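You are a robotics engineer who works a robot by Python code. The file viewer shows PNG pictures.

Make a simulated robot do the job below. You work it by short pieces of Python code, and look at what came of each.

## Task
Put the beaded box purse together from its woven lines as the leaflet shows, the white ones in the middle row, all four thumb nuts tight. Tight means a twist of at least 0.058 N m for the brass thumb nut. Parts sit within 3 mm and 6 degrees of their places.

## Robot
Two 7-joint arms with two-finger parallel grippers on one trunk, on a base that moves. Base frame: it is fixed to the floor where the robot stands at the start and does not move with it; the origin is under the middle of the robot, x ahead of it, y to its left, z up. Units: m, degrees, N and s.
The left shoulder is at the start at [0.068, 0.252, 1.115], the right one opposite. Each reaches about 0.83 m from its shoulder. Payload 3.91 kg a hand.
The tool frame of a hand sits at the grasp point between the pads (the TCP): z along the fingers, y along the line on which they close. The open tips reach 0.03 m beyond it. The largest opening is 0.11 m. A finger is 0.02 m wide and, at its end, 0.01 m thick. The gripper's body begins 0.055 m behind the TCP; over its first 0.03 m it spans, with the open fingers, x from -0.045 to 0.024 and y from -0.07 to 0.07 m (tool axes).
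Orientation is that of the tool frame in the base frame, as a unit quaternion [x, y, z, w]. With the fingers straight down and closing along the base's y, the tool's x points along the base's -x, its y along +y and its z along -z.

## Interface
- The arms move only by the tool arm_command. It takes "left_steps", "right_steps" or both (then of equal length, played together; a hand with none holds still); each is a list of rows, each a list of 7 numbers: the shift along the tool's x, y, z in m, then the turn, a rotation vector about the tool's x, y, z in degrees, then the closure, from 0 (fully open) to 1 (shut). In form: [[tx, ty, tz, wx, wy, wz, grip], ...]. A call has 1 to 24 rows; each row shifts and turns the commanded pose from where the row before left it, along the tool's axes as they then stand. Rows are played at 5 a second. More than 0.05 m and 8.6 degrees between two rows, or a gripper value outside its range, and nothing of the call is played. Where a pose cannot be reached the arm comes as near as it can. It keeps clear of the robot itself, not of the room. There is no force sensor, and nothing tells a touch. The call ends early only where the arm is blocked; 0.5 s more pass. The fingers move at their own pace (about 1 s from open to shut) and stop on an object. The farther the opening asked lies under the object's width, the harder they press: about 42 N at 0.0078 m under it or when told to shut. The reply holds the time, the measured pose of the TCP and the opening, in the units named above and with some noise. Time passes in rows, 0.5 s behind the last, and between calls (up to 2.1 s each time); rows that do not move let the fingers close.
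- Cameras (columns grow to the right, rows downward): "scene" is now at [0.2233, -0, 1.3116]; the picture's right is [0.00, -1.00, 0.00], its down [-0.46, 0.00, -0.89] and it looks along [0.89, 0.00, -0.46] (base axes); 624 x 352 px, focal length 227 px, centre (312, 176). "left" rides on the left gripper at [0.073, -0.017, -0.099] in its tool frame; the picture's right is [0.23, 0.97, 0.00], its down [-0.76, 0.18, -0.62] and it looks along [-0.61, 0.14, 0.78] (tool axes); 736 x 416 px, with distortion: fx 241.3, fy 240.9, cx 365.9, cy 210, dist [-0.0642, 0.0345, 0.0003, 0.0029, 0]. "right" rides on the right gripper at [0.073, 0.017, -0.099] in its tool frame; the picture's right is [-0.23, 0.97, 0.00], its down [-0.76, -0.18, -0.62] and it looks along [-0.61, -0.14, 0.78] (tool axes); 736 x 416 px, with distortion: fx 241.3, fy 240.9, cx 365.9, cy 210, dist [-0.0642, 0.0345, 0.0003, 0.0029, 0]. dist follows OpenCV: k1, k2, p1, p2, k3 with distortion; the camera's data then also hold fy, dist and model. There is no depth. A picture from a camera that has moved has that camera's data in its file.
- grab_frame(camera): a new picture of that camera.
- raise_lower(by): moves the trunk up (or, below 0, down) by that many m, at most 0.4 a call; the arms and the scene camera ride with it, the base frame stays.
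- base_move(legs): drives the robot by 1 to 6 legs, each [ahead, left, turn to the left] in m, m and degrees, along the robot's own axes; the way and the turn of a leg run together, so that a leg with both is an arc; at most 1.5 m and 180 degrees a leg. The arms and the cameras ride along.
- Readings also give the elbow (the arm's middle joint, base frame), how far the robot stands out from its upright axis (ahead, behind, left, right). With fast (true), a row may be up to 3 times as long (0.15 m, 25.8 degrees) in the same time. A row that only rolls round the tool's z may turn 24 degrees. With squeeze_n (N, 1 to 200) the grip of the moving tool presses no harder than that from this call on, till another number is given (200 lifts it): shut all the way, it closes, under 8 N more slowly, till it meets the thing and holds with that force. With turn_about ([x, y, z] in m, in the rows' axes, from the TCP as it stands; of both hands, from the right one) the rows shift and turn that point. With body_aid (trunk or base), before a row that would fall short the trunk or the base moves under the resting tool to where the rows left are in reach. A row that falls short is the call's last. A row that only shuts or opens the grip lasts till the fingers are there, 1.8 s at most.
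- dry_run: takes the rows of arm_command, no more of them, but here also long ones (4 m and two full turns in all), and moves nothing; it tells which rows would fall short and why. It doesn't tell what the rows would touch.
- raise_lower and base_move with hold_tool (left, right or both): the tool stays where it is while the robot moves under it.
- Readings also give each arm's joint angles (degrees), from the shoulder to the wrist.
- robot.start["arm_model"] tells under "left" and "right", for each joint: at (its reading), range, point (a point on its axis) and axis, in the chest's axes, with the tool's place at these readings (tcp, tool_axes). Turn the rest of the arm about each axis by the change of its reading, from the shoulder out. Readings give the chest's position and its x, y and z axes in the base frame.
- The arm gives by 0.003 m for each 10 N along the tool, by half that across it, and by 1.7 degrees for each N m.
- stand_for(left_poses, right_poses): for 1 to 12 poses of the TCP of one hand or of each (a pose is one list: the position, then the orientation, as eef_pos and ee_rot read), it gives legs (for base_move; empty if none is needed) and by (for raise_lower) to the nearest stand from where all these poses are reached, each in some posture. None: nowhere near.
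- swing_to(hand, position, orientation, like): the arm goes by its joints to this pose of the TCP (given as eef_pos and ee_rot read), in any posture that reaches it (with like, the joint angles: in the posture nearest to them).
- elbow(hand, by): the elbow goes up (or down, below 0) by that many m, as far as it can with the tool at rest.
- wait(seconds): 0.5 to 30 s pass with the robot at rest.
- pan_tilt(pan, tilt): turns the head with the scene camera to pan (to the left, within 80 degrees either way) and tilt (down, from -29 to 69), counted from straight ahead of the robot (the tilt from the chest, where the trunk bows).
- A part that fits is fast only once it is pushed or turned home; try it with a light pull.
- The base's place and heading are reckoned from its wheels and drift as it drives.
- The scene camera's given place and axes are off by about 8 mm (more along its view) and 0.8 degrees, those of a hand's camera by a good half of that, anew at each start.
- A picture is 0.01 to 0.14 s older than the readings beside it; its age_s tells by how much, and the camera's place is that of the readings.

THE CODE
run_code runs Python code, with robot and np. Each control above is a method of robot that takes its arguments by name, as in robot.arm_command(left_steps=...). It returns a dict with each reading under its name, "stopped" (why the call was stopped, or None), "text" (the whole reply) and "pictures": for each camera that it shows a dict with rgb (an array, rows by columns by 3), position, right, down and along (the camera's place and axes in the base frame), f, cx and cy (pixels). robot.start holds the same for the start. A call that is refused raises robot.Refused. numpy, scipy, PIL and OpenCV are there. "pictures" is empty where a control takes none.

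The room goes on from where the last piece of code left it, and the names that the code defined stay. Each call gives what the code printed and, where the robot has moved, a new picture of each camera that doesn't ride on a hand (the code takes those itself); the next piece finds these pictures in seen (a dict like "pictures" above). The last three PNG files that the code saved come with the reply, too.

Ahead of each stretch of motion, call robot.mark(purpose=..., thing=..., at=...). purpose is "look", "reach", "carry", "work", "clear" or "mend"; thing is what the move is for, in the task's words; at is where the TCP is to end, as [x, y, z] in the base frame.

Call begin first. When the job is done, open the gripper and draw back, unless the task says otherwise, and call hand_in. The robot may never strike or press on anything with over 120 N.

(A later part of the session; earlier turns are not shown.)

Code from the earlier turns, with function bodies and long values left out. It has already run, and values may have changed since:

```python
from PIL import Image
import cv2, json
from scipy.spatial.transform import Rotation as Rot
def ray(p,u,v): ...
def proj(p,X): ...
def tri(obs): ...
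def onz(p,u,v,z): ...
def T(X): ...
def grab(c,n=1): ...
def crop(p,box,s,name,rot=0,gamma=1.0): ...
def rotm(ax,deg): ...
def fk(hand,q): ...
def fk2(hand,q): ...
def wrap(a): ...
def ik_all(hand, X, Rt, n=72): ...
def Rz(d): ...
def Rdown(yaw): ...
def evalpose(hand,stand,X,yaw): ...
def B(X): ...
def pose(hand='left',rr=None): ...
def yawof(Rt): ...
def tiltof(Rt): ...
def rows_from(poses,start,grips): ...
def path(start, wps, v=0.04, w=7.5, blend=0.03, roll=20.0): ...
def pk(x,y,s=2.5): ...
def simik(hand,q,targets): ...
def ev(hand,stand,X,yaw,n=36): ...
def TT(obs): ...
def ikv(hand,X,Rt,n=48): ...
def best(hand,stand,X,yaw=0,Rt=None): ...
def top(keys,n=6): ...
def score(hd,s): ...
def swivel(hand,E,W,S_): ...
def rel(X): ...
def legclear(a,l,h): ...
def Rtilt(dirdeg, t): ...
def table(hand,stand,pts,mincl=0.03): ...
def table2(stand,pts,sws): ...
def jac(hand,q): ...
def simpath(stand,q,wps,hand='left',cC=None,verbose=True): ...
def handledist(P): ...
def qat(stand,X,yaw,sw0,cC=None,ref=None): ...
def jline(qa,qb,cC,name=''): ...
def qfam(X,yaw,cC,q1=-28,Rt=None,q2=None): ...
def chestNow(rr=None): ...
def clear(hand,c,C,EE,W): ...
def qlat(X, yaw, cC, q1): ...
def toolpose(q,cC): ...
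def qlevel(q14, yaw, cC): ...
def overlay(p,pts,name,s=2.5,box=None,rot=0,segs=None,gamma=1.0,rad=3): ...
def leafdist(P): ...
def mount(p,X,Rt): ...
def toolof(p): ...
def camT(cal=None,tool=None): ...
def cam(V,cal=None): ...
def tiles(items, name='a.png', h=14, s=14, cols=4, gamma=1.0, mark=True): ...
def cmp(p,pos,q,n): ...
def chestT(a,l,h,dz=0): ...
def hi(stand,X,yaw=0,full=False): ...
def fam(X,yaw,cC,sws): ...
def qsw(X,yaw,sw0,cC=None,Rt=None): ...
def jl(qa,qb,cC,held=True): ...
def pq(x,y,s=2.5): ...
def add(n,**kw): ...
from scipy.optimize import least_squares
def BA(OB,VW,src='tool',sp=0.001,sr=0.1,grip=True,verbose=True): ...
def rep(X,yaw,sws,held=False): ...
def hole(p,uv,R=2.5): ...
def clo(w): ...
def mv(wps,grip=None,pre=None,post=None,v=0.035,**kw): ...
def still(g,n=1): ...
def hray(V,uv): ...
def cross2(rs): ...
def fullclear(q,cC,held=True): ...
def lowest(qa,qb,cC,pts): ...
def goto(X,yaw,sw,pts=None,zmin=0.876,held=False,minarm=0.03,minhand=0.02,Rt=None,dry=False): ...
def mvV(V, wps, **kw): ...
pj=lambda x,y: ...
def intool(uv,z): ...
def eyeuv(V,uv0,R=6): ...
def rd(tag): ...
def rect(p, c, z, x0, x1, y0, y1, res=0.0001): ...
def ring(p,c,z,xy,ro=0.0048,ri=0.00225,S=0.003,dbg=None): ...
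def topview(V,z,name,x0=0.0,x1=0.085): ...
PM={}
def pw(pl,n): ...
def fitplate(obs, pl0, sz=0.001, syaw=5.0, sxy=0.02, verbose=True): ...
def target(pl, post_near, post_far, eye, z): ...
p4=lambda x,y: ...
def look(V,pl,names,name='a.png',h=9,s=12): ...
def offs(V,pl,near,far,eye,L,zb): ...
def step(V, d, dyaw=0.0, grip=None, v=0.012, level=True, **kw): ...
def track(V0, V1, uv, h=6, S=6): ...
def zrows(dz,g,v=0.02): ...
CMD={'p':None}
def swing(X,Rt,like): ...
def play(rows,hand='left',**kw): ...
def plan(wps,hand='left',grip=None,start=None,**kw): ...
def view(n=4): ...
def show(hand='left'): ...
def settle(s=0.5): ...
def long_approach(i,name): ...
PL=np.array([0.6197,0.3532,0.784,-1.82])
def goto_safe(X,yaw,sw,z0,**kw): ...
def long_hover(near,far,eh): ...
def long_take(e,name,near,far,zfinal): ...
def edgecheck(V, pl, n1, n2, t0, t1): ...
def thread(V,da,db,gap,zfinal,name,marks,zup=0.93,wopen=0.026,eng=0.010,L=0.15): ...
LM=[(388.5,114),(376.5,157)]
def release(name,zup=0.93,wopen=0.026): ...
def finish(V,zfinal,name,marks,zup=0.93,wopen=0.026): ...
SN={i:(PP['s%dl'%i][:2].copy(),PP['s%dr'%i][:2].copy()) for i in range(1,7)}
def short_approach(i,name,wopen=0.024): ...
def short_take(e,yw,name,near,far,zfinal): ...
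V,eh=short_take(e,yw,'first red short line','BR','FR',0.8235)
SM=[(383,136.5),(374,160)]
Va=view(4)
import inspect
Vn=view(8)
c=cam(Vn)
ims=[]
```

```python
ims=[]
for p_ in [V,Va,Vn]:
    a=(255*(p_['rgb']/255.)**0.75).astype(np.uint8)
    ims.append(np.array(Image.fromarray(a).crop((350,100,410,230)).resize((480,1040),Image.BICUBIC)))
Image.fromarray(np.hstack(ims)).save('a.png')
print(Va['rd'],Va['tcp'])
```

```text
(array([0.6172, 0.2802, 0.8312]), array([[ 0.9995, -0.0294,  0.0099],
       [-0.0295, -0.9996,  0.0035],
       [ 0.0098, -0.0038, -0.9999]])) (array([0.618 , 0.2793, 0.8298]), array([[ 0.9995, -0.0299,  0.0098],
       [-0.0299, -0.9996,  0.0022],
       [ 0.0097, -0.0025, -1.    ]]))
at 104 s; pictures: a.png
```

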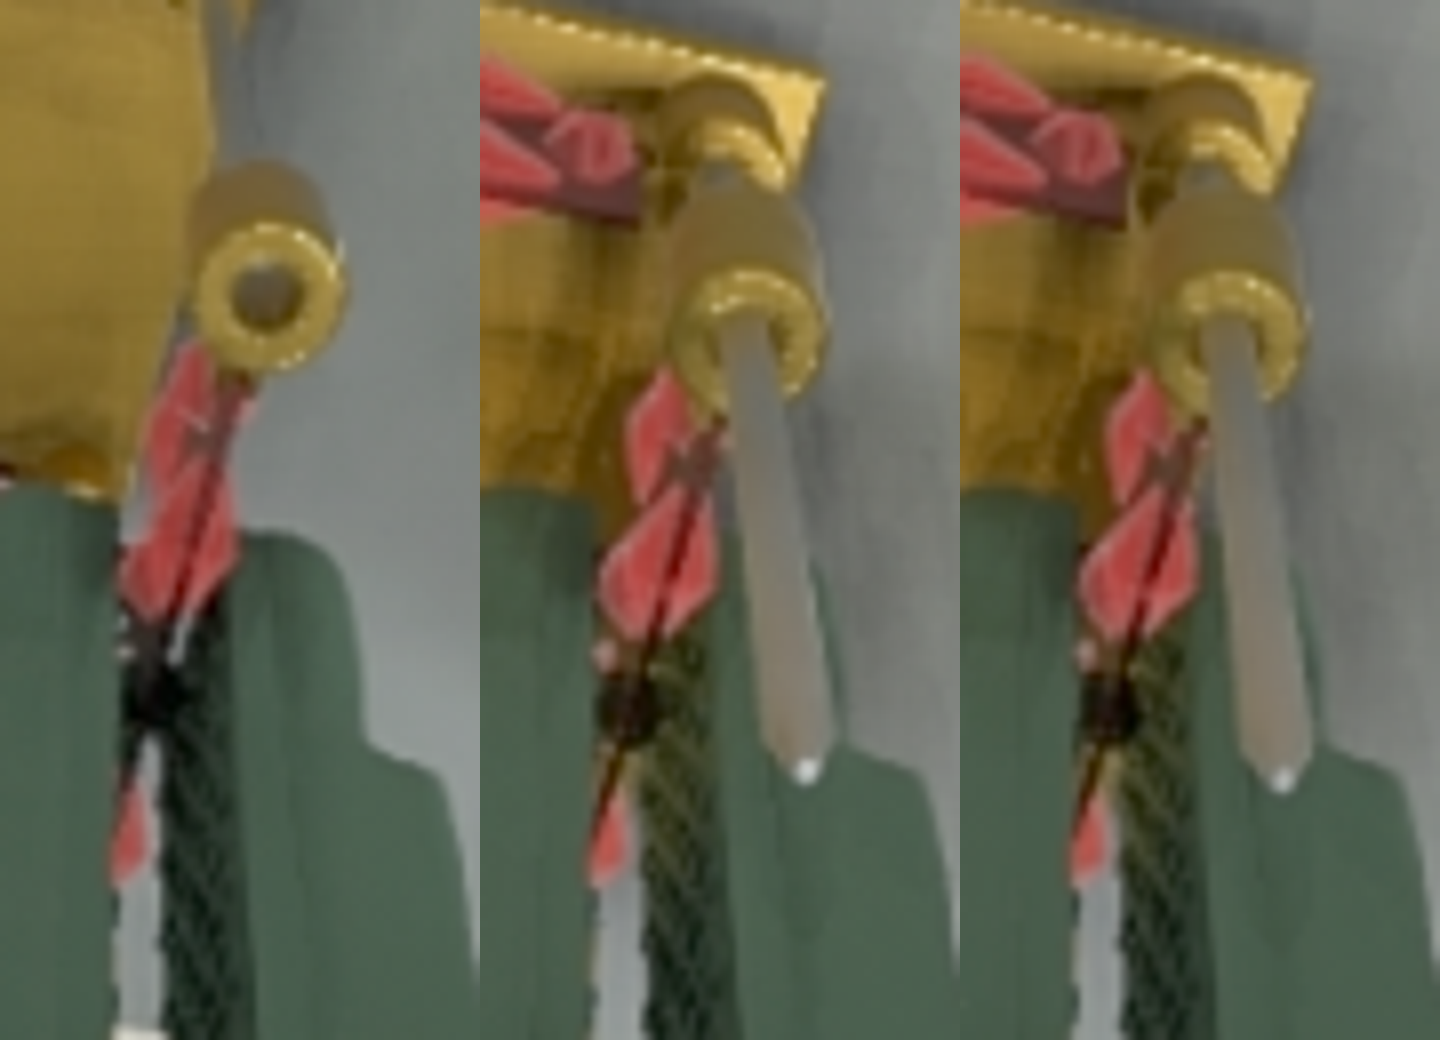

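```python
def about(P,rv,n,g,extra=(0,0,0)):
    # rows that turn the tool by rv (deg, tool axes) about the tool point P, in n rows; extra = shift in the table frame
    X,Rt=CMD['p'];Pw=X+Rt@np.array(P);rows=[];Xp,Rp=X,Rt
    for k in range(1,n+1):
        Rk=Rt@Rot.from_rotvec(np.array(rv)*k/n,degrees=True).as_matrix();Xk=Pw+np.array(extra)*k/n-Rk@np.array(P)
        rows.append([float(v) for v in np.r_[Rp.T@(Xk-Xp),Rot.from_matrix(Rp.T@Rk).as_rotvec(degrees=True),g]]);Xp,Rp=Xk,Rk
    return rows
def wrows(d,g,n=1):
    # n equal rows that shift by d (table frame)
    v=CMD['p'][1].T@np.array(d,float)/n
    return [[float(v[0]),float(v[1]),float(v[2]),0,0,0,g]]*n
rows=about([0.032,0,0.017],[0,-7,0],4,1.0)
print(np.round(rows,4))
print(robot.dry_run(left_steps=rows)['text'])
X,Rt=CMD['p'];cC=chestNow()
for sw in [110,115,120,125,130]:
    print(sw,qsw(X,178,sw,cC,Rt).round(0),qsw(X,178,sw,cC,Rt@Rot.from_rotvec([0,-7,0],degrees=True).as_matrix()).round(0))
```

```text
[[ 0.0005  0.     -0.001  -0.     -1.75   -0.      1.    ]
 [ 0.0005 -0.     -0.001  -0.     -1.75   -0.      1.    ]
 [ 0.0005 -0.     -0.001  -0.     -1.75    0.      1.    ]
 [ 0.0005  0.     -0.001  -0.     -1.75    0.      1.    ]]
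every row is in reach
110 [  16.  131.  -99.  131.   85.   19. -131.] [  13.  131.  -95.  128.   57.   17. -101.]
115 [   9.  130.  -97.  131.   87.   24. -132.] [   6.  131.  -92.  128.   65.   21. -108.]
120 [   3.  130.  -94.  131.   89.   29. -132.] [  -0.  131.  -90.  128.   71.   25. -112.]
125 [  -4.  130.  -91.  131.   91.   33. -132.] [  -7.  131.  -87.  128.   76.   30. -115.]
130 [ -11.  130.  -88.  131.   93.   38. -132.] [ -13.  131.  -85.  128.   79.   34. -117.]
at 104 s; pictures: scene
```

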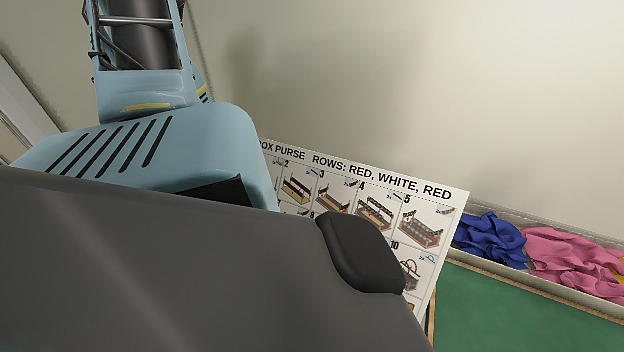

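```python
robot.mark(purpose="mend",thing="first short red line, cocked on its posts: level it and seat it",at=list(B([0.6183,0.2797,0.8235])))
rows=about([0.032,0,0.017],[0,-7,0],6,1.0)
play(rows);show()
Vc=view(4)
ims=[]
for p_ in [Vn,Vc]:
    a=(255*(p_['rgb']/255.)**0.75).astype(np.uint8)
    ims.append(np.array(Image.fromarray(a).crop((345,80,415,230)).resize((490,1050),Image.BICUBIC)))
Image.fromarray(np.hstack(ims)).save('a.png')
look(Vc,PL,['pBR','cBR','cBL','fBR'],'b.png')
print([np.round(np.subtract(track(Vn,Vc,uv,h=3,S=4)[0],uv),2) for uv in [(383,135),(372,170),(368.5,188)]])
```

```text
t 105.8 cmd [0.6186 0.2797 0.8353] 178.30 | read-cmd mm [ 0.2 -1.7 -0.3] deg [0.22 0.03 0.14] w 0.0064 q [10, 132, -94, 128, 59, 18, -102] clear 0.041 0.036
[array([-0.5,  0. ]), array([ 0.12, -0.12]), array([0.  , 0.12])]
at 106 s; pictures: scene, a.png, b.png
```

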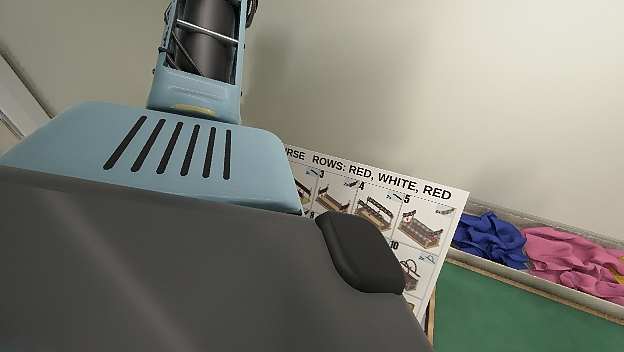

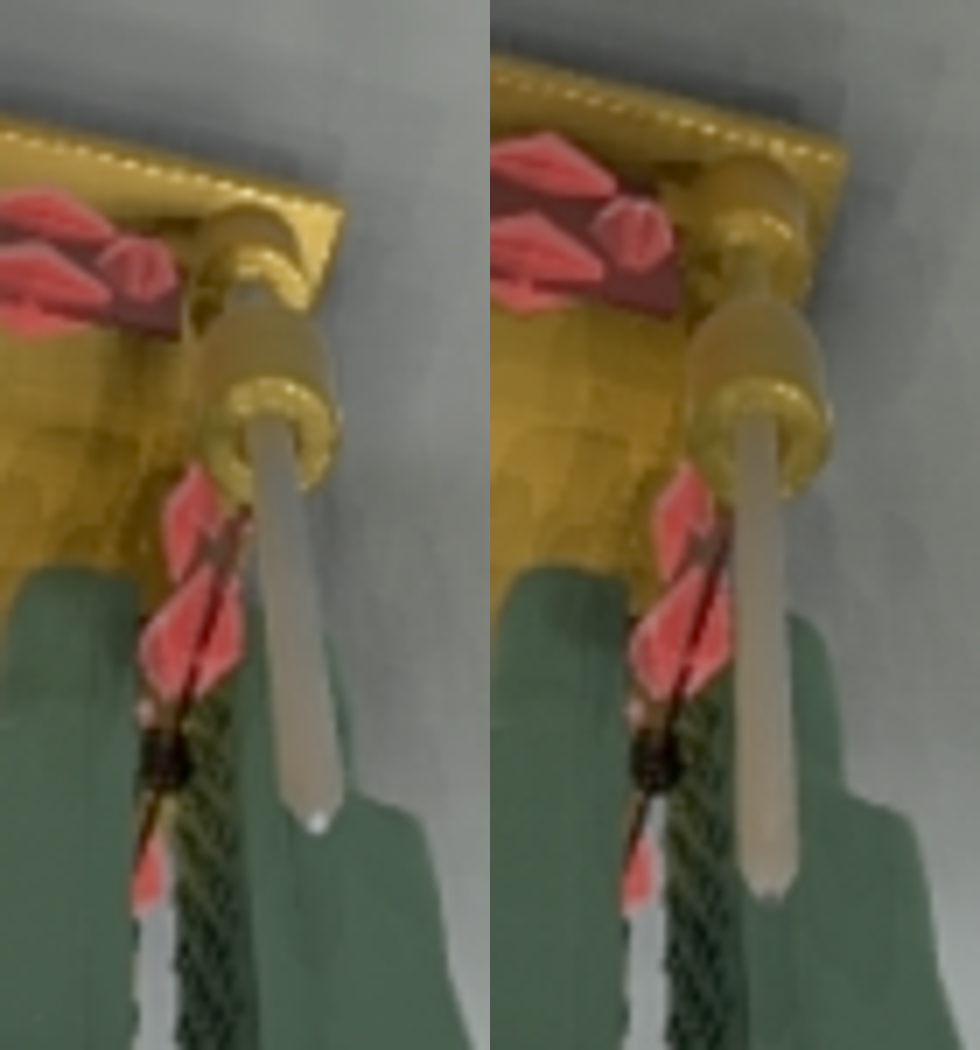

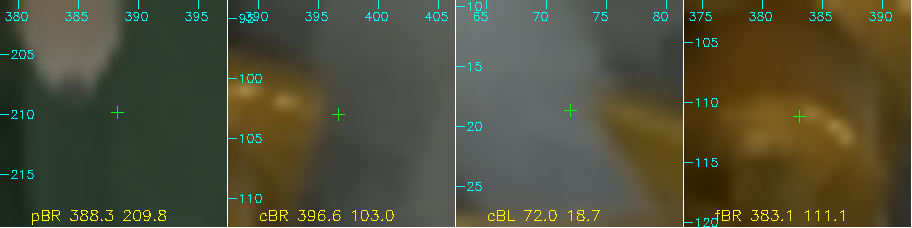

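```python
def side(ps,box=(345,80,415,230),s=7,name='a.png',gm=0.75):
    ims=[np.array(Image.fromarray((255*(p_['rgb']/255.)**gm).astype(np.uint8)).crop(box).resize((int((box[2]-box[0])*s),int((box[3]-box[1])*s)),Image.BICUBIC)) for p_ in ps]
    Image.fromarray(np.hstack(ims)).save(name)
play(wrows([0,0,-0.005],1.0,2));show()
Vd=view(4);sh=[np.round(np.subtract(track(Vc,Vd,uv,h=3,S=4)[0],uv),2) for uv in [(383,135),(372,170),(368.5,188)]];print(sh)
ps=[Vc,Vd]
if max(np.linalg.norm(s) for s in sh[1:])<0.6 and np.linalg.norm(sh[0])<1.2:
    play(wrows([0,0,-0.006],1.0,2));show()
    Ve=view(4);print([np.round(np.subtract(track(Vc,Ve,uv,h=3,S=4)[0],uv),2) for uv in [(383,135),(372,170),(368.5,188)]]);ps.append(Ve)
side(ps)
```

```text
t 106.6 cmd [0.6186 0.2797 0.8303] 178.30 | read-cmd mm [ 1.4 -0.1  0.5] deg [0.21 0.03 0.03] w 0.0064 q [11, 131, -93, 128, 59, 18, -102] clear 0.039 0.035
[array([0., 0.]), array([0., 0.]), array([ 0.  , -0.12])]
t 107.2 cmd [0.6186 0.2797 0.8243] 178.30 | read-cmd mm [ 0.7 -0.4 -0.5] deg [0.22 0.03 0.14] w 0.0064 q [12, 130, -93, 127, 60, 16, -103] clear 0.036 0.035
[array([0.12, 0.12]), array([0., 0.]), array([ 0.  , -0.25])]
at 107 s; pictures: scene, a.png
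```

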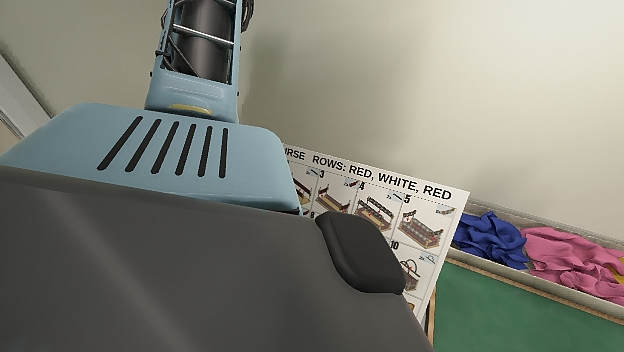

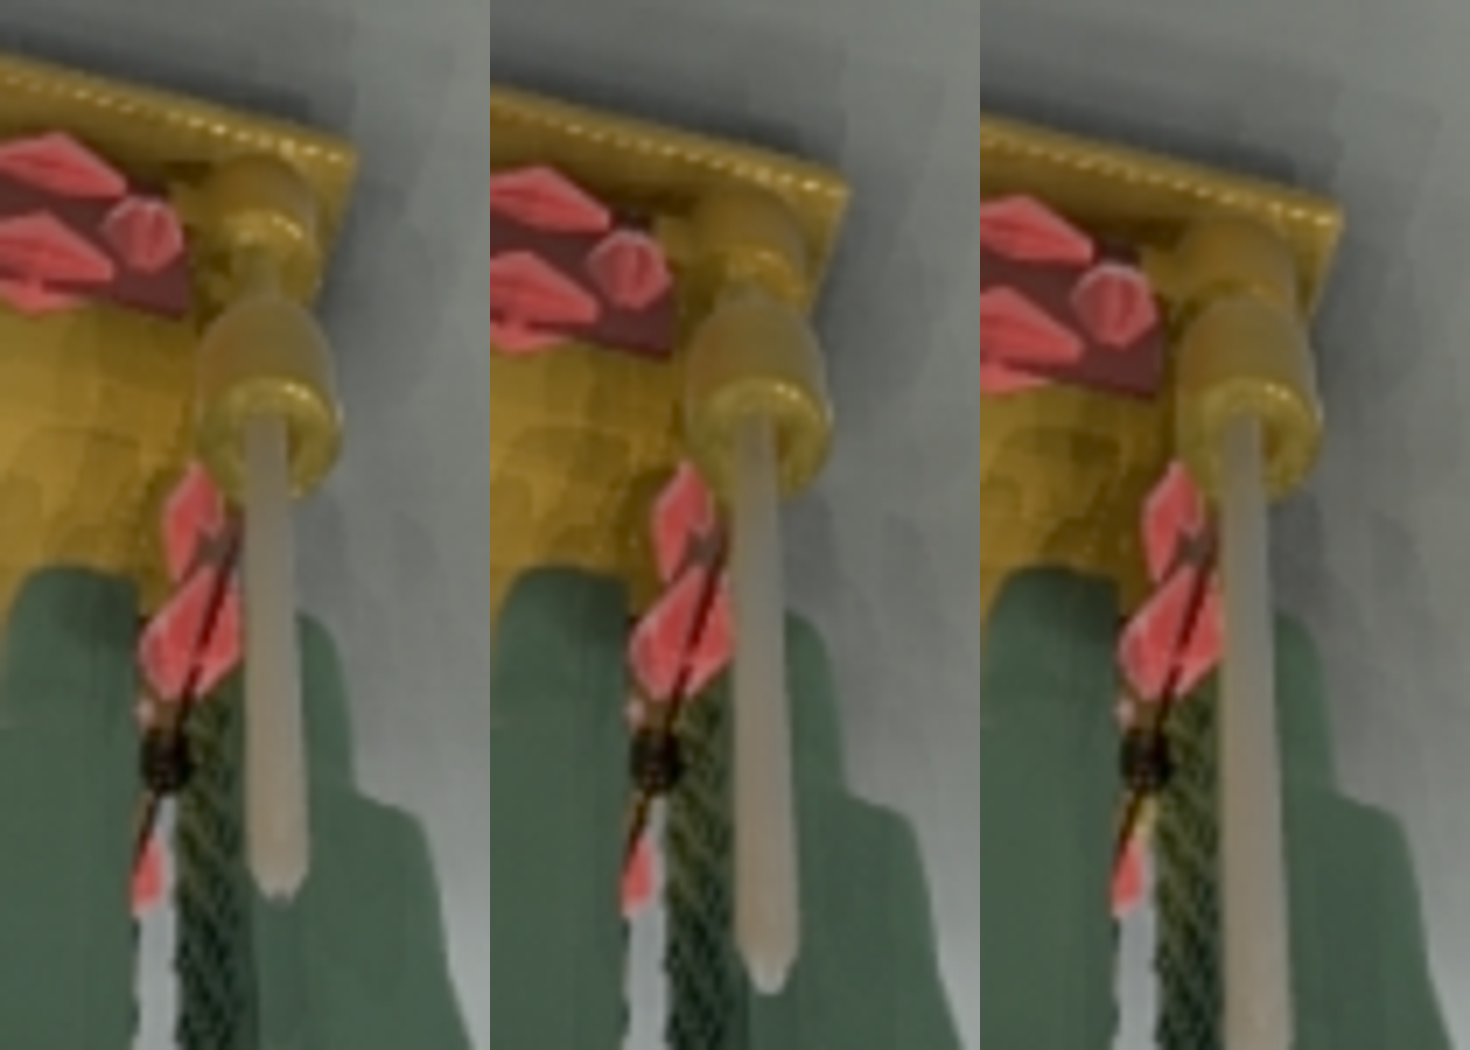

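```python
X=np.array([0.6186,0.2797,0.905])
robot.mark(purpose="clear",thing="first short red line",at=list(B(X)))
g=clo(0.024)
play(still(g),squeeze_n=200)
Vf=view(4)
rows=plan([(X-[0,0,0.045],CMD['p'][1]),(X,Rdown(178.3))],grip=g,v=0.032)
play(rows);show()
Vg=view(4)
side([Ve,Vf],name='a.png')
overlay(Vg,[proj(cam(Vg),pw(PL,n))[0] for n in PM if n[0] in 'pc'],'b.png',box=(120,0,480,260),s=4)
```

```text
t 109.1 cmd [0.6186 0.2797 0.905 ] 178.30 | read-cmd mm [-0.8 -2.1 -1.6] deg [ 0.16 -0.2   0.21] w 0.0242 q [14, 145, -102, 134, 58, 25, -106] clear 0.085 0.051
at 109 s; pictures: scene, a.png, b.png
```

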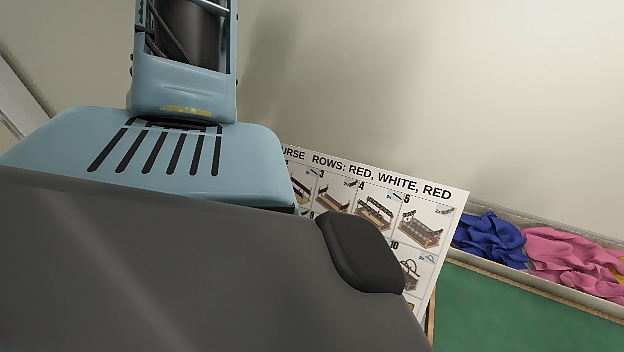

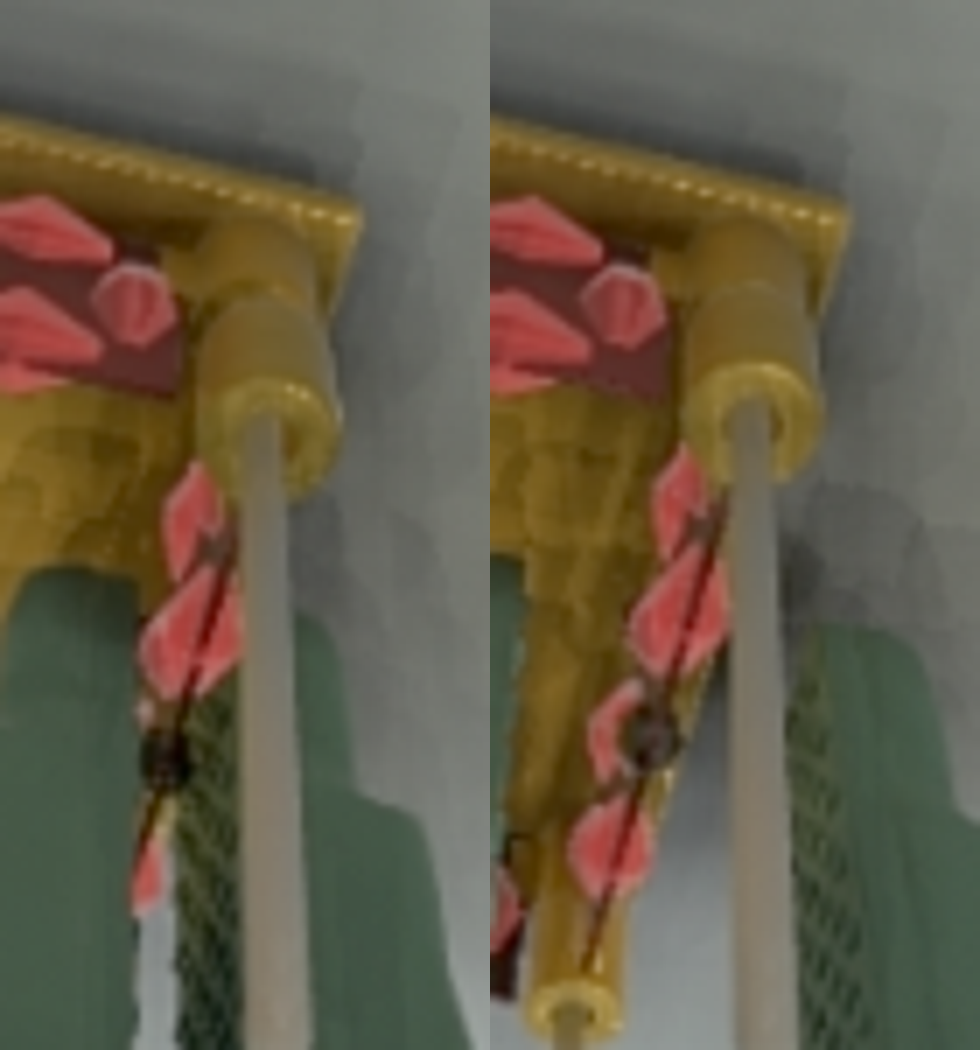

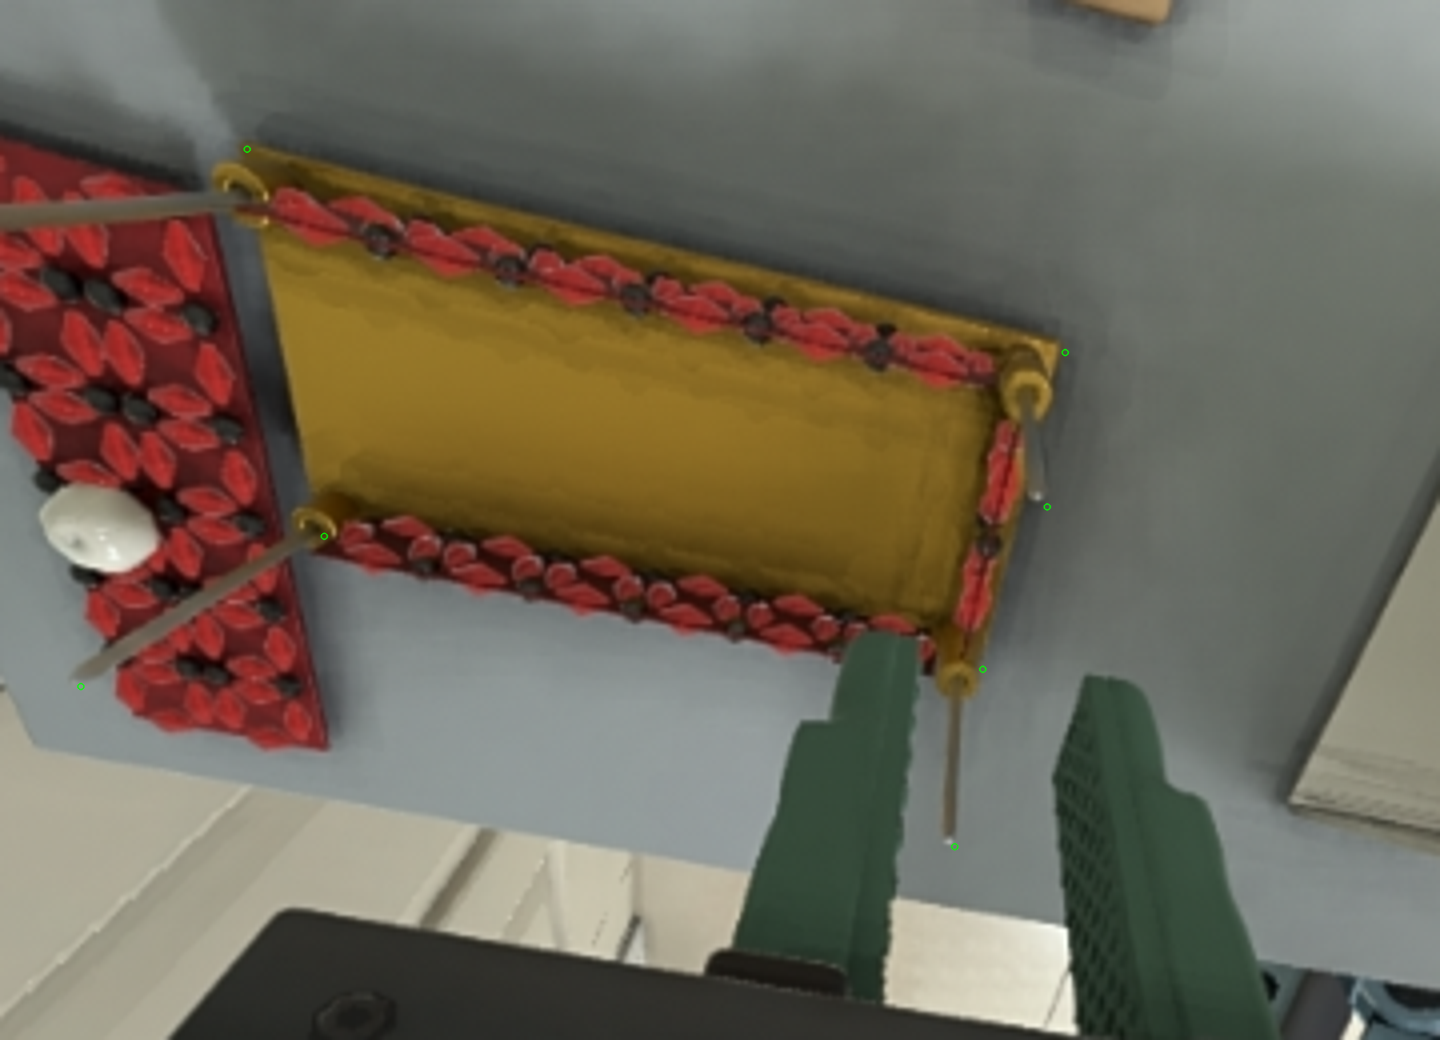

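```python
Vg=view(6)
look(Vg,PL,['pBR','pFR','pFL','cBR','cBL'],'a.png')
```

```text
at 109 s; pictures: a.png
```

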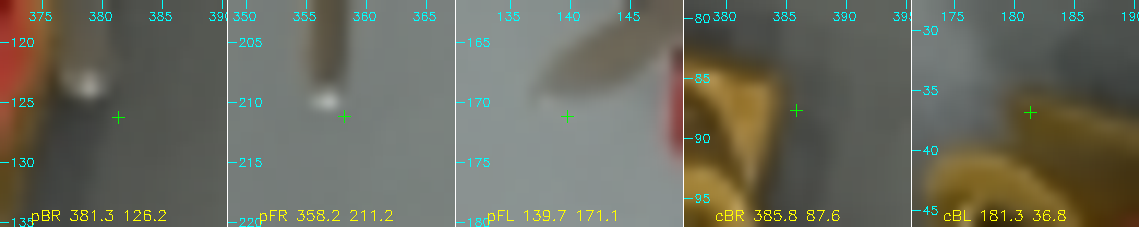

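```python
c=cam(Vg)
PLn=fitplate([(c,'pBR',(378.9,123.8)),(c,'pFR',(356.8,209.9)),(c,'pFL',(137.8,169.4)),(c,'cBR',(384.4,85.2)),(c,'cBL',(179.5,34.7))],PL)
def eyez(V,pl,n,z0):
    # height of the top eye on post n: the plane in which its ring is centred on the post
    P=pw(pl,'p'+n);c=cam(V);e=ring(V,c,z0,P[:2],S=0.004);o=np.array(c['position']);d=np.r_[e[:2],z0]-o
    t=(P[:2]-o[:2])@d[:2]/(d[:2]@d[:2]);X=o+t*d
    return round(X[2],4),((X-P)[:2]*1000).round(2),(e[2:]*1000).round(2)
for n,z0 in [('BR',0.809),('FR',0.809),('FL',0.797),('BL',0.797)]: print(n,eyez(Vg,PLn,n,z0))
print(SN)
```

```text
plate [ 0.6206  0.3546  0.7835 -1.7245] sd [0.13 0.13 0.24 0.08] {'pBR': [0.4, -0.1], 'pFR': [-0.1, -0.5], 'pFL': [-0.2, -0.0], 'cBR': [0.0, 0.6], 'cBL': [-0.2, 0.3]}
BR (np.float64(0.807), array([ 0.05, -0.14]), array([4.72, 2.31]))
FR (np.float64(0.8071), array([ 0.04, -0.3 ]), array([4.74, 2.05]))
FL (np.float64(0.795), array([0.17, 0.13]), array([4.74, 1.75]))
BL (np.float64(0.7965), array([0.02, 0.  ]), array([4.99, 2.23]))
{1: (array([0.7934, 0.3529]), array([0.7932, 0.2892])), 2: (array([0.8313, 0.3526]), array([0.8309, 0.289 ])), 3: (array([0.869 , 0.3526]), array([0.8691, 0.2892])), 4: (array([0.7937, 0.4525]), array([0.7935, 0.3888])), 5: (array([0.8319, 0.4525]), array([0.8314, 0.3887])), 6: (array([0.8701, 0.4523]), array([0.8695, 0.3885]))}
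at 109 s; pictures: none, as the robot has not moved
```

```python
PL=PLn.copy();PL[2]=0.7838
V,e,yw=short_approach(2,"second short red line")
```

```text
t 112.2 cmd [0.8311 0.3208 0.8688] -90.33 | read-cmd mm [0.  0.5 0.6] deg [-0.07  0.32 -0.25] w 0.0242 q [-28, 132, -78, 90, 63, 55, 14] clear 0.067 0.081
eye [832.4392 351.7593   4.606    2.2372] expected [831.3075 352.5806]
   down cl 0.051 lim 16 sw 135 [-31, 128, -72, 87, 64, 50, 14] [0.74 0.09 1.2 ]
at 112 s; pictures: scene, a.png
```

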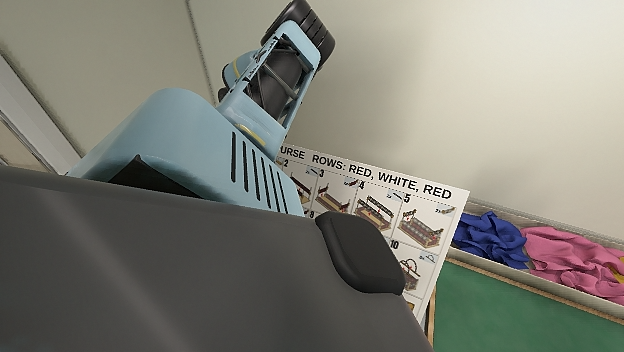

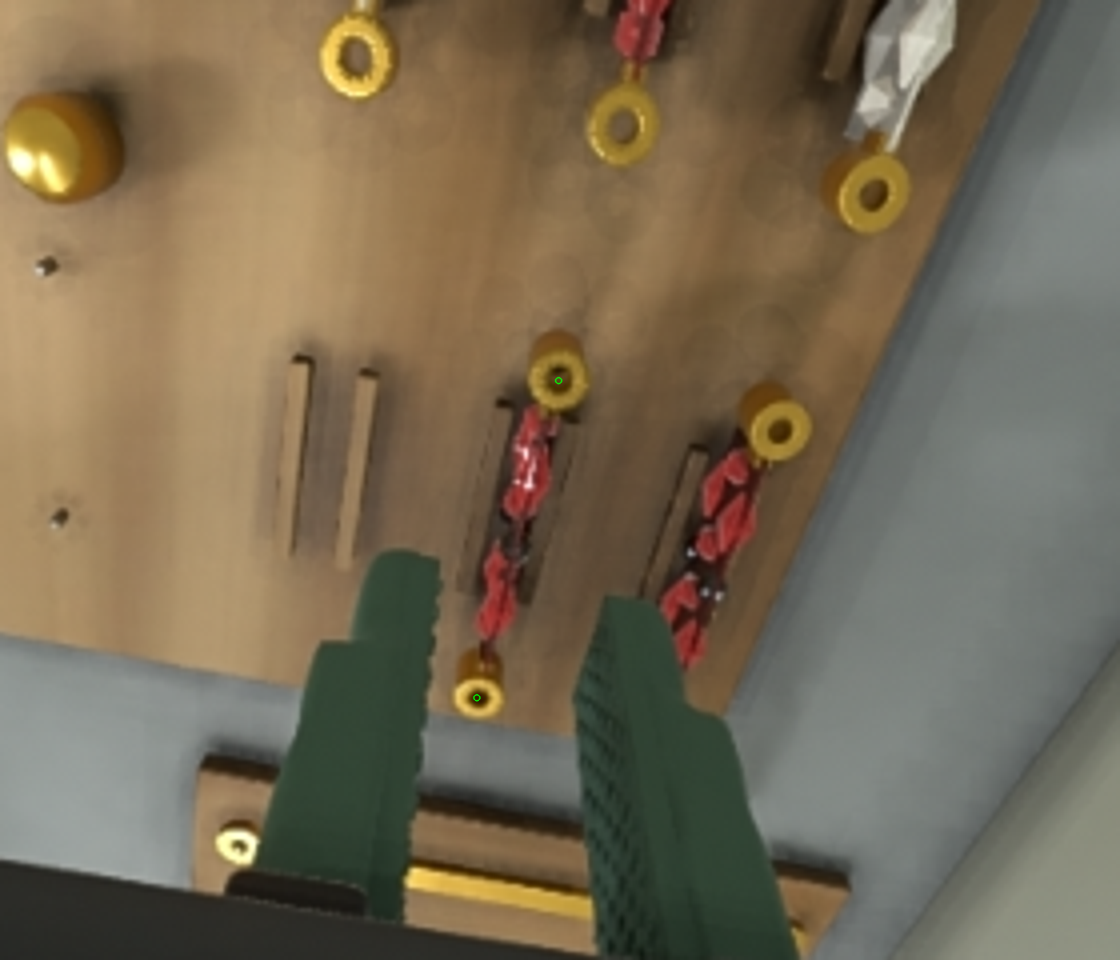

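```python
VN1=V
V,eh=short_take(e,yw,"second short red line",'BL','FL',0.8238)
look(V,PL,['pBL','pFL','pBR','pFR','cBL','cBR'],'a.png')
```

```text
t 114.8 cmd [0.8319 0.3198 0.8238] -90.33 | read-cmd mm [1.  0.2 0.2] deg [-0.04  0.16  0.01] w 0.0061 q [-32, 128, -71, 87, 64, 50, 14] clear 0.052 0.078
in hand [32.7159  0.5267  4.8351  2.1873]
t 118.5 cmd [0.6222 0.4301 0.9   ] 178.28 | read-cmd mm [ 2.   0.3 -0.1] deg [-0.14  0.09 -0.13] w 0.0061 q [14, 126, -120, 105, 57, 47, -108] clear 0.094 0.076
in hand [32.7657  0.684   4.4448  2.1561]
   down cl 0.094 lim 23 sw 125 [20, 117, -119, 102, 63, 39, -112] [0.67 0.23 1.24]
at 119 s; pictures: scene, b.png, a.png
```

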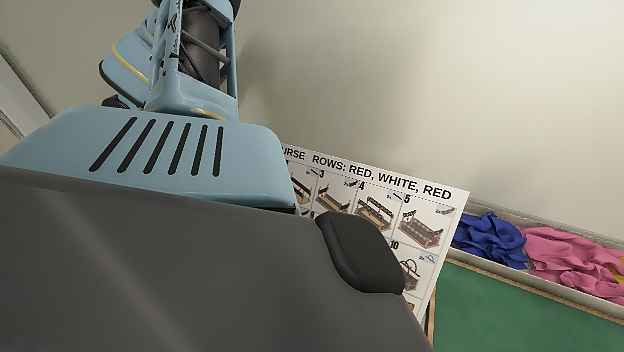

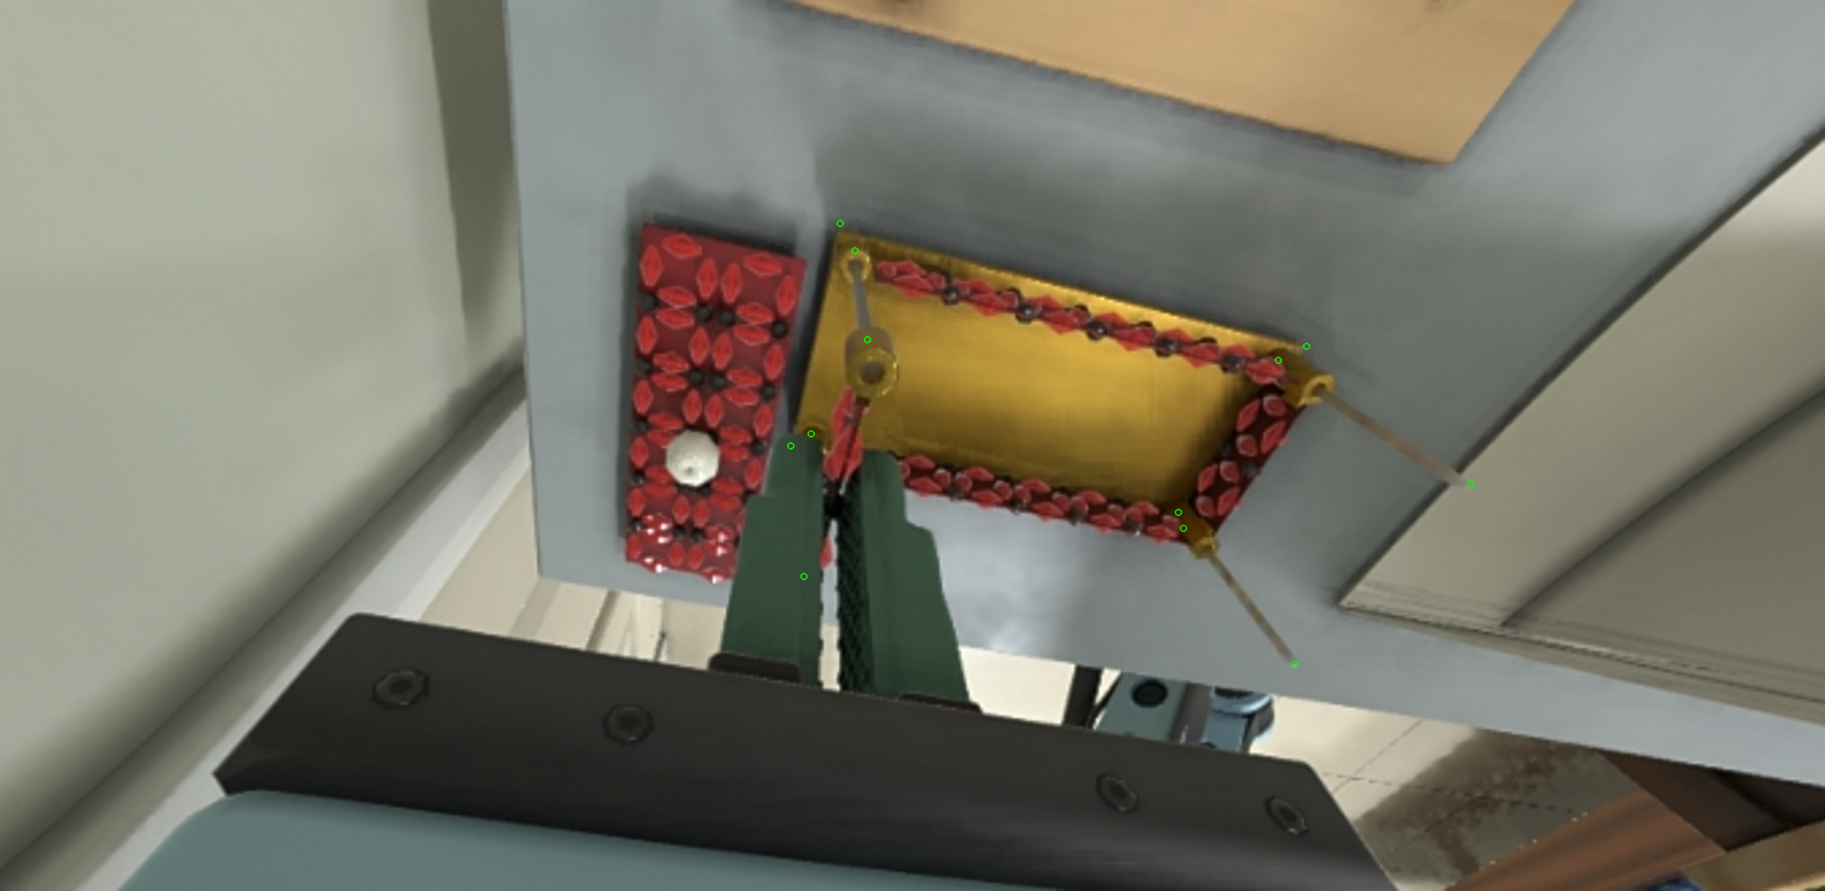

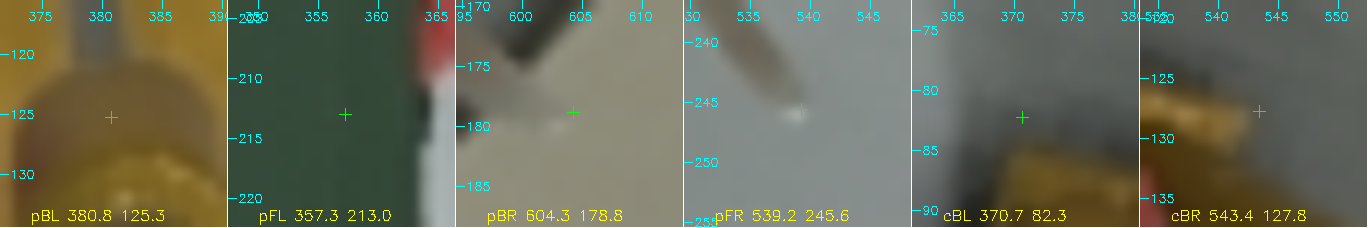

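```python
c=cam(V)
PLn=fitplate([(c,'pBR',(603.0,180.0)),(c,'pFR',(538.8,246.0)),(c,'cBL',(369.3,84.5)),(c,'cBR',(542.7,128.2))],PL,sz=0.0005,syaw=0.3)
da,db=offs(V,PLn,'BL','FL',eh[:2],0.064,0.0268)
print(ring(V,c,0.7957,pw(PLn,'pBL')[:2])*1000,pw(PLn,'pBL')*1000)
print(edgecheck(V,PLn,'cBL','cBR',0.1,0.9),edgecheck(V,PLn,'cBL','cFL',0.15,0.75))
P=pw(PLn,'pBL')
overlay(V,[proj(c,[P[0],P[1],z])[0] for z in np.arange(0.796,0.868,0.012)]+[proj(c,P)[0]],'a.png',box=(350,70,410,160),s=11,gamma=0.8)
```

```text
plate [ 0.6195  0.3549  0.784  -1.3177] sd [0.16 0.26 0.27 0.1 ] {'pBR': [-0.0, -0.3], 'pFR': [-0.0, 0.3], 'cBL': [0.2, -0.1], 'cBR': [-0.1, 0.1]}
post - eye (tool mm): near [-1.77 -0.7   5.71] far [-1.76 -0.25  5.71] tilt [-0.  0.]
[653.0226 428.2273   4.6191   2.2415] [653.1879 429.1446 867.4924]
[ 0.1  -0.16 -0.02 -0.03  0.36] [0.49 0.58 0.77 0.3  0.62]
at 119 s; pictures: a.png
```

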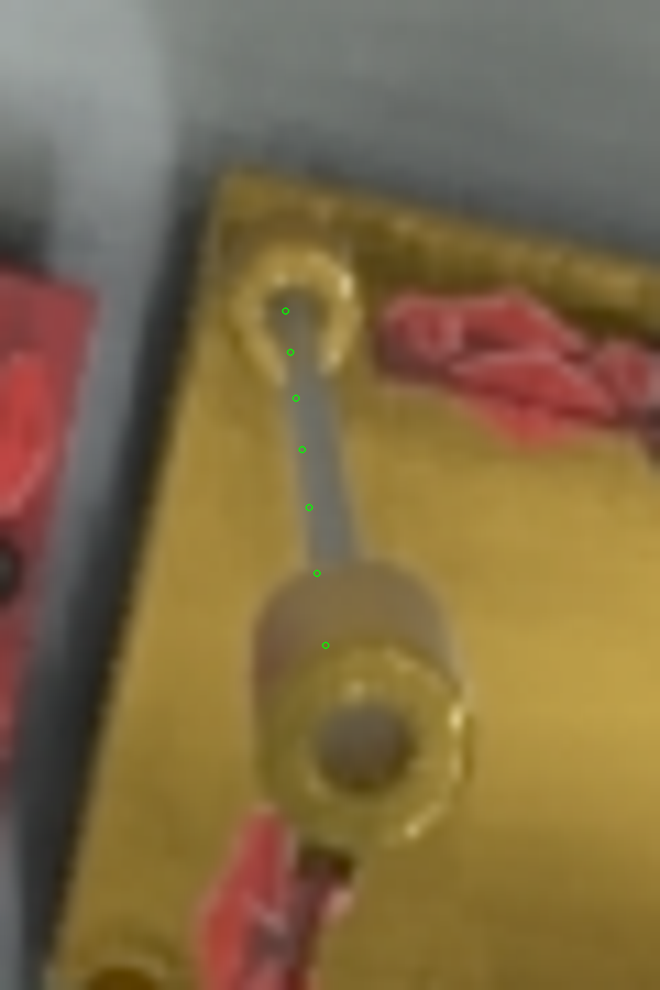

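```python
def shaft(V,pl,n,zs,W=0.004):
    # image points on the middle of post n's shaft, at the heights zs (sideways offset measured by colour: the post is grey)
    c=cam(V);P=pw(pl,'p'+n);out=[]
    for z in zs:
        X=np.array([P[0],P[1],z]);d=X-np.array(c['position']);s=np.cross(d,[0,0,1.]);s/=np.linalg.norm(s)
        t=np.arange(-W,W+1e-9,0.0001);Q=X+t[:,None,None]*s+np.linspace(-0.003,0.003,7)[None,:,None]*np.array([0,0,1.])
        uv=proj(c,Q.reshape(-1,3)).astype(np.float32).reshape(len(t),7,2);im=cv2.remap(V['rgb'].astype(np.float32),uv[...,0],uv[...,1],cv2.INTER_CUBIC).mean(1)
        g=np.linalg.norm(np.gradient(im,axis=0),axis=1);k=15;sc=np.sqrt(g[:-2*k]*g[2*k:]);i=np.argmax(sc);m=np.abs(np.arange(len(sc))-i)<=5
        o=(sc[m]**3@t[k:-k][m])/(sc[m]**3).sum();out.append((z,o,proj(c,X+o*s)[0],proj(c,X+(o+0.001)*s)[0]-proj(c,X+o*s)[0]))
    print('shaft',n,[round(o[1]*1000,2) for o in out])
    return out
def fit2(V,pts,shafts,pl0,sz=0.0005,syaw=0.3,sxy=0.02):
    c=cam(V)
    def f(x):
        r=[(proj(c,pw(x,n))[0]-uv)/(0.35+0.003*np.linalg.norm(np.subtract(uv,(370,170)))) for n,uv in pts]
        for n,o in shafts:
            P=pw(x,'p'+n)
            for z,_,uv,s in o:
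                a=proj(c,[[P[0],P[1],z],[P[0],P[1],z+0.001]]);d=a[1]-a[0];d/=np.linalg.norm(d);r.append([np.cross(np.r_[d,0],np.r_[uv-a[0],0])[2]/0.35])
        return np.concatenate(r+[(x-pl0)/[sxy,sxy,sz,syaw]])
    s=least_squares(f,pl0,x_scale=[1e-3,1e-3,1e-3,0.5],loss='soft_l1',f_scale=2)
    print('plate',s.x,'sd',(np.sqrt(np.diag(np.linalg.inv(s.jac.T@s.jac)))*[1e3,1e3,1e3,1]).round(2),{n:(proj(c,pw(s.x,n))[0]-uv).round(1).tolist() for n,uv in pts})
    return s.x
so=shaft(V,PLn,'BL',[0.822,0.832,0.842,0.850])
PLn=fit2(V,[('pBR',(603.0,180.0)),('pFR',(538.8,246.0)),('cBL',(369.3,84.5)),('cBR',(542.7,128.2))],[('BL',so)],PL)
da,db=offs(V,PLn,'BL','FL',eh[:2],0.064,0.0268)
print(edgecheck(V,PLn,'cBL','cBR',0.1,0.9),edgecheck(V,PLn,'cBL','cFL',0.15,0.75))
```

```text
shaft BL [np.float64(-1.08), np.float64(-1.02), np.float64(-0.8), np.float64(-1.01)]
plate [ 0.6195  0.3542  0.7836 -1.5578] sd [0.33 0.26 0.38 0.16] {'pBR': [0.2, 0.0], 'pFR': [0.1, 0.3], 'cBL': [1.4, -0.4], 'cBR': [0.2, 0.5]}
post - eye (tool mm): near [-1.44  0.16  6.12] far [-1.44  0.35  6.12] tilt [-0.  0.]
[-0.24 -0.33 -0.17  0.    0.52] [-0.45 -0.2  -0.12 -0.33 -0.11]
at 119 s; pictures: none, as the robot has not moved
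```

```python
def moved(V0,V1,marks):
    sh=[np.round(np.subtract(track(V0,V1,uv,h=3,S=5)[0],uv),2) for uv in marks];print('marks moved',[s.tolist() for s in sh]);return [np.linalg.norm(s) for s in sh]
def engage(V,da,db,marks,L,eng=0.010):
    m=(da+db)/2;rz=np.degrees((da[1]-db[1])/L);gap=m[2]
    rows=[[float(m[0]),float(m[1]),0.0008,0,0,float(rz),1.0]]+zrows(gap+eng-0.0008,1.0,0.004)
    play(rows,squeeze_n=25);show();V1=view(3)
    if moved(V,V1,marks)[0]>1.3: side([V,V1]);raise RuntimeError('part shifted in the hand')
    return V1
SM2=[(374,160),(372,170),(383,130)]
V1=engage(V,da,db,SM2,0.064)
play(zrows(CMD['p'][0][2]-0.838,1.0,0.016));show();V2=view(4);moved(V,V2,SM2)
side([V,V1,V2])
look(V2,PLn,['pBL','cBL','cBR'],'b.png')
```

```text
t 120.0 cmd [0.6208 0.4298 0.8839] 178.44 | read-cmd mm [ 0.1 -0.6  1.6] deg [-0.14  0.09 -0.26] w 0.0061 q [15, 124, -120, 105, 58, 45, -109] clear 0.094 0.076
marks moved [[0.0, 0.0], [0.0, -0.12], [0.0, 0.0]]
t 121.0 cmd [0.6208 0.4298 0.838 ] 178.44 | read-cmd mm [0.2 0.7 1.9] deg [-0.14  0.09 -0.29] w 0.0061 q [18, 118, -119, 103, 62, 41, -112] clear 0.093 0.075
marks moved [[-0.12, 0.38], [0.0, 0.25], [-0.12, -0.12]]
at 121 s; pictures: scene, a.png, b.png
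```

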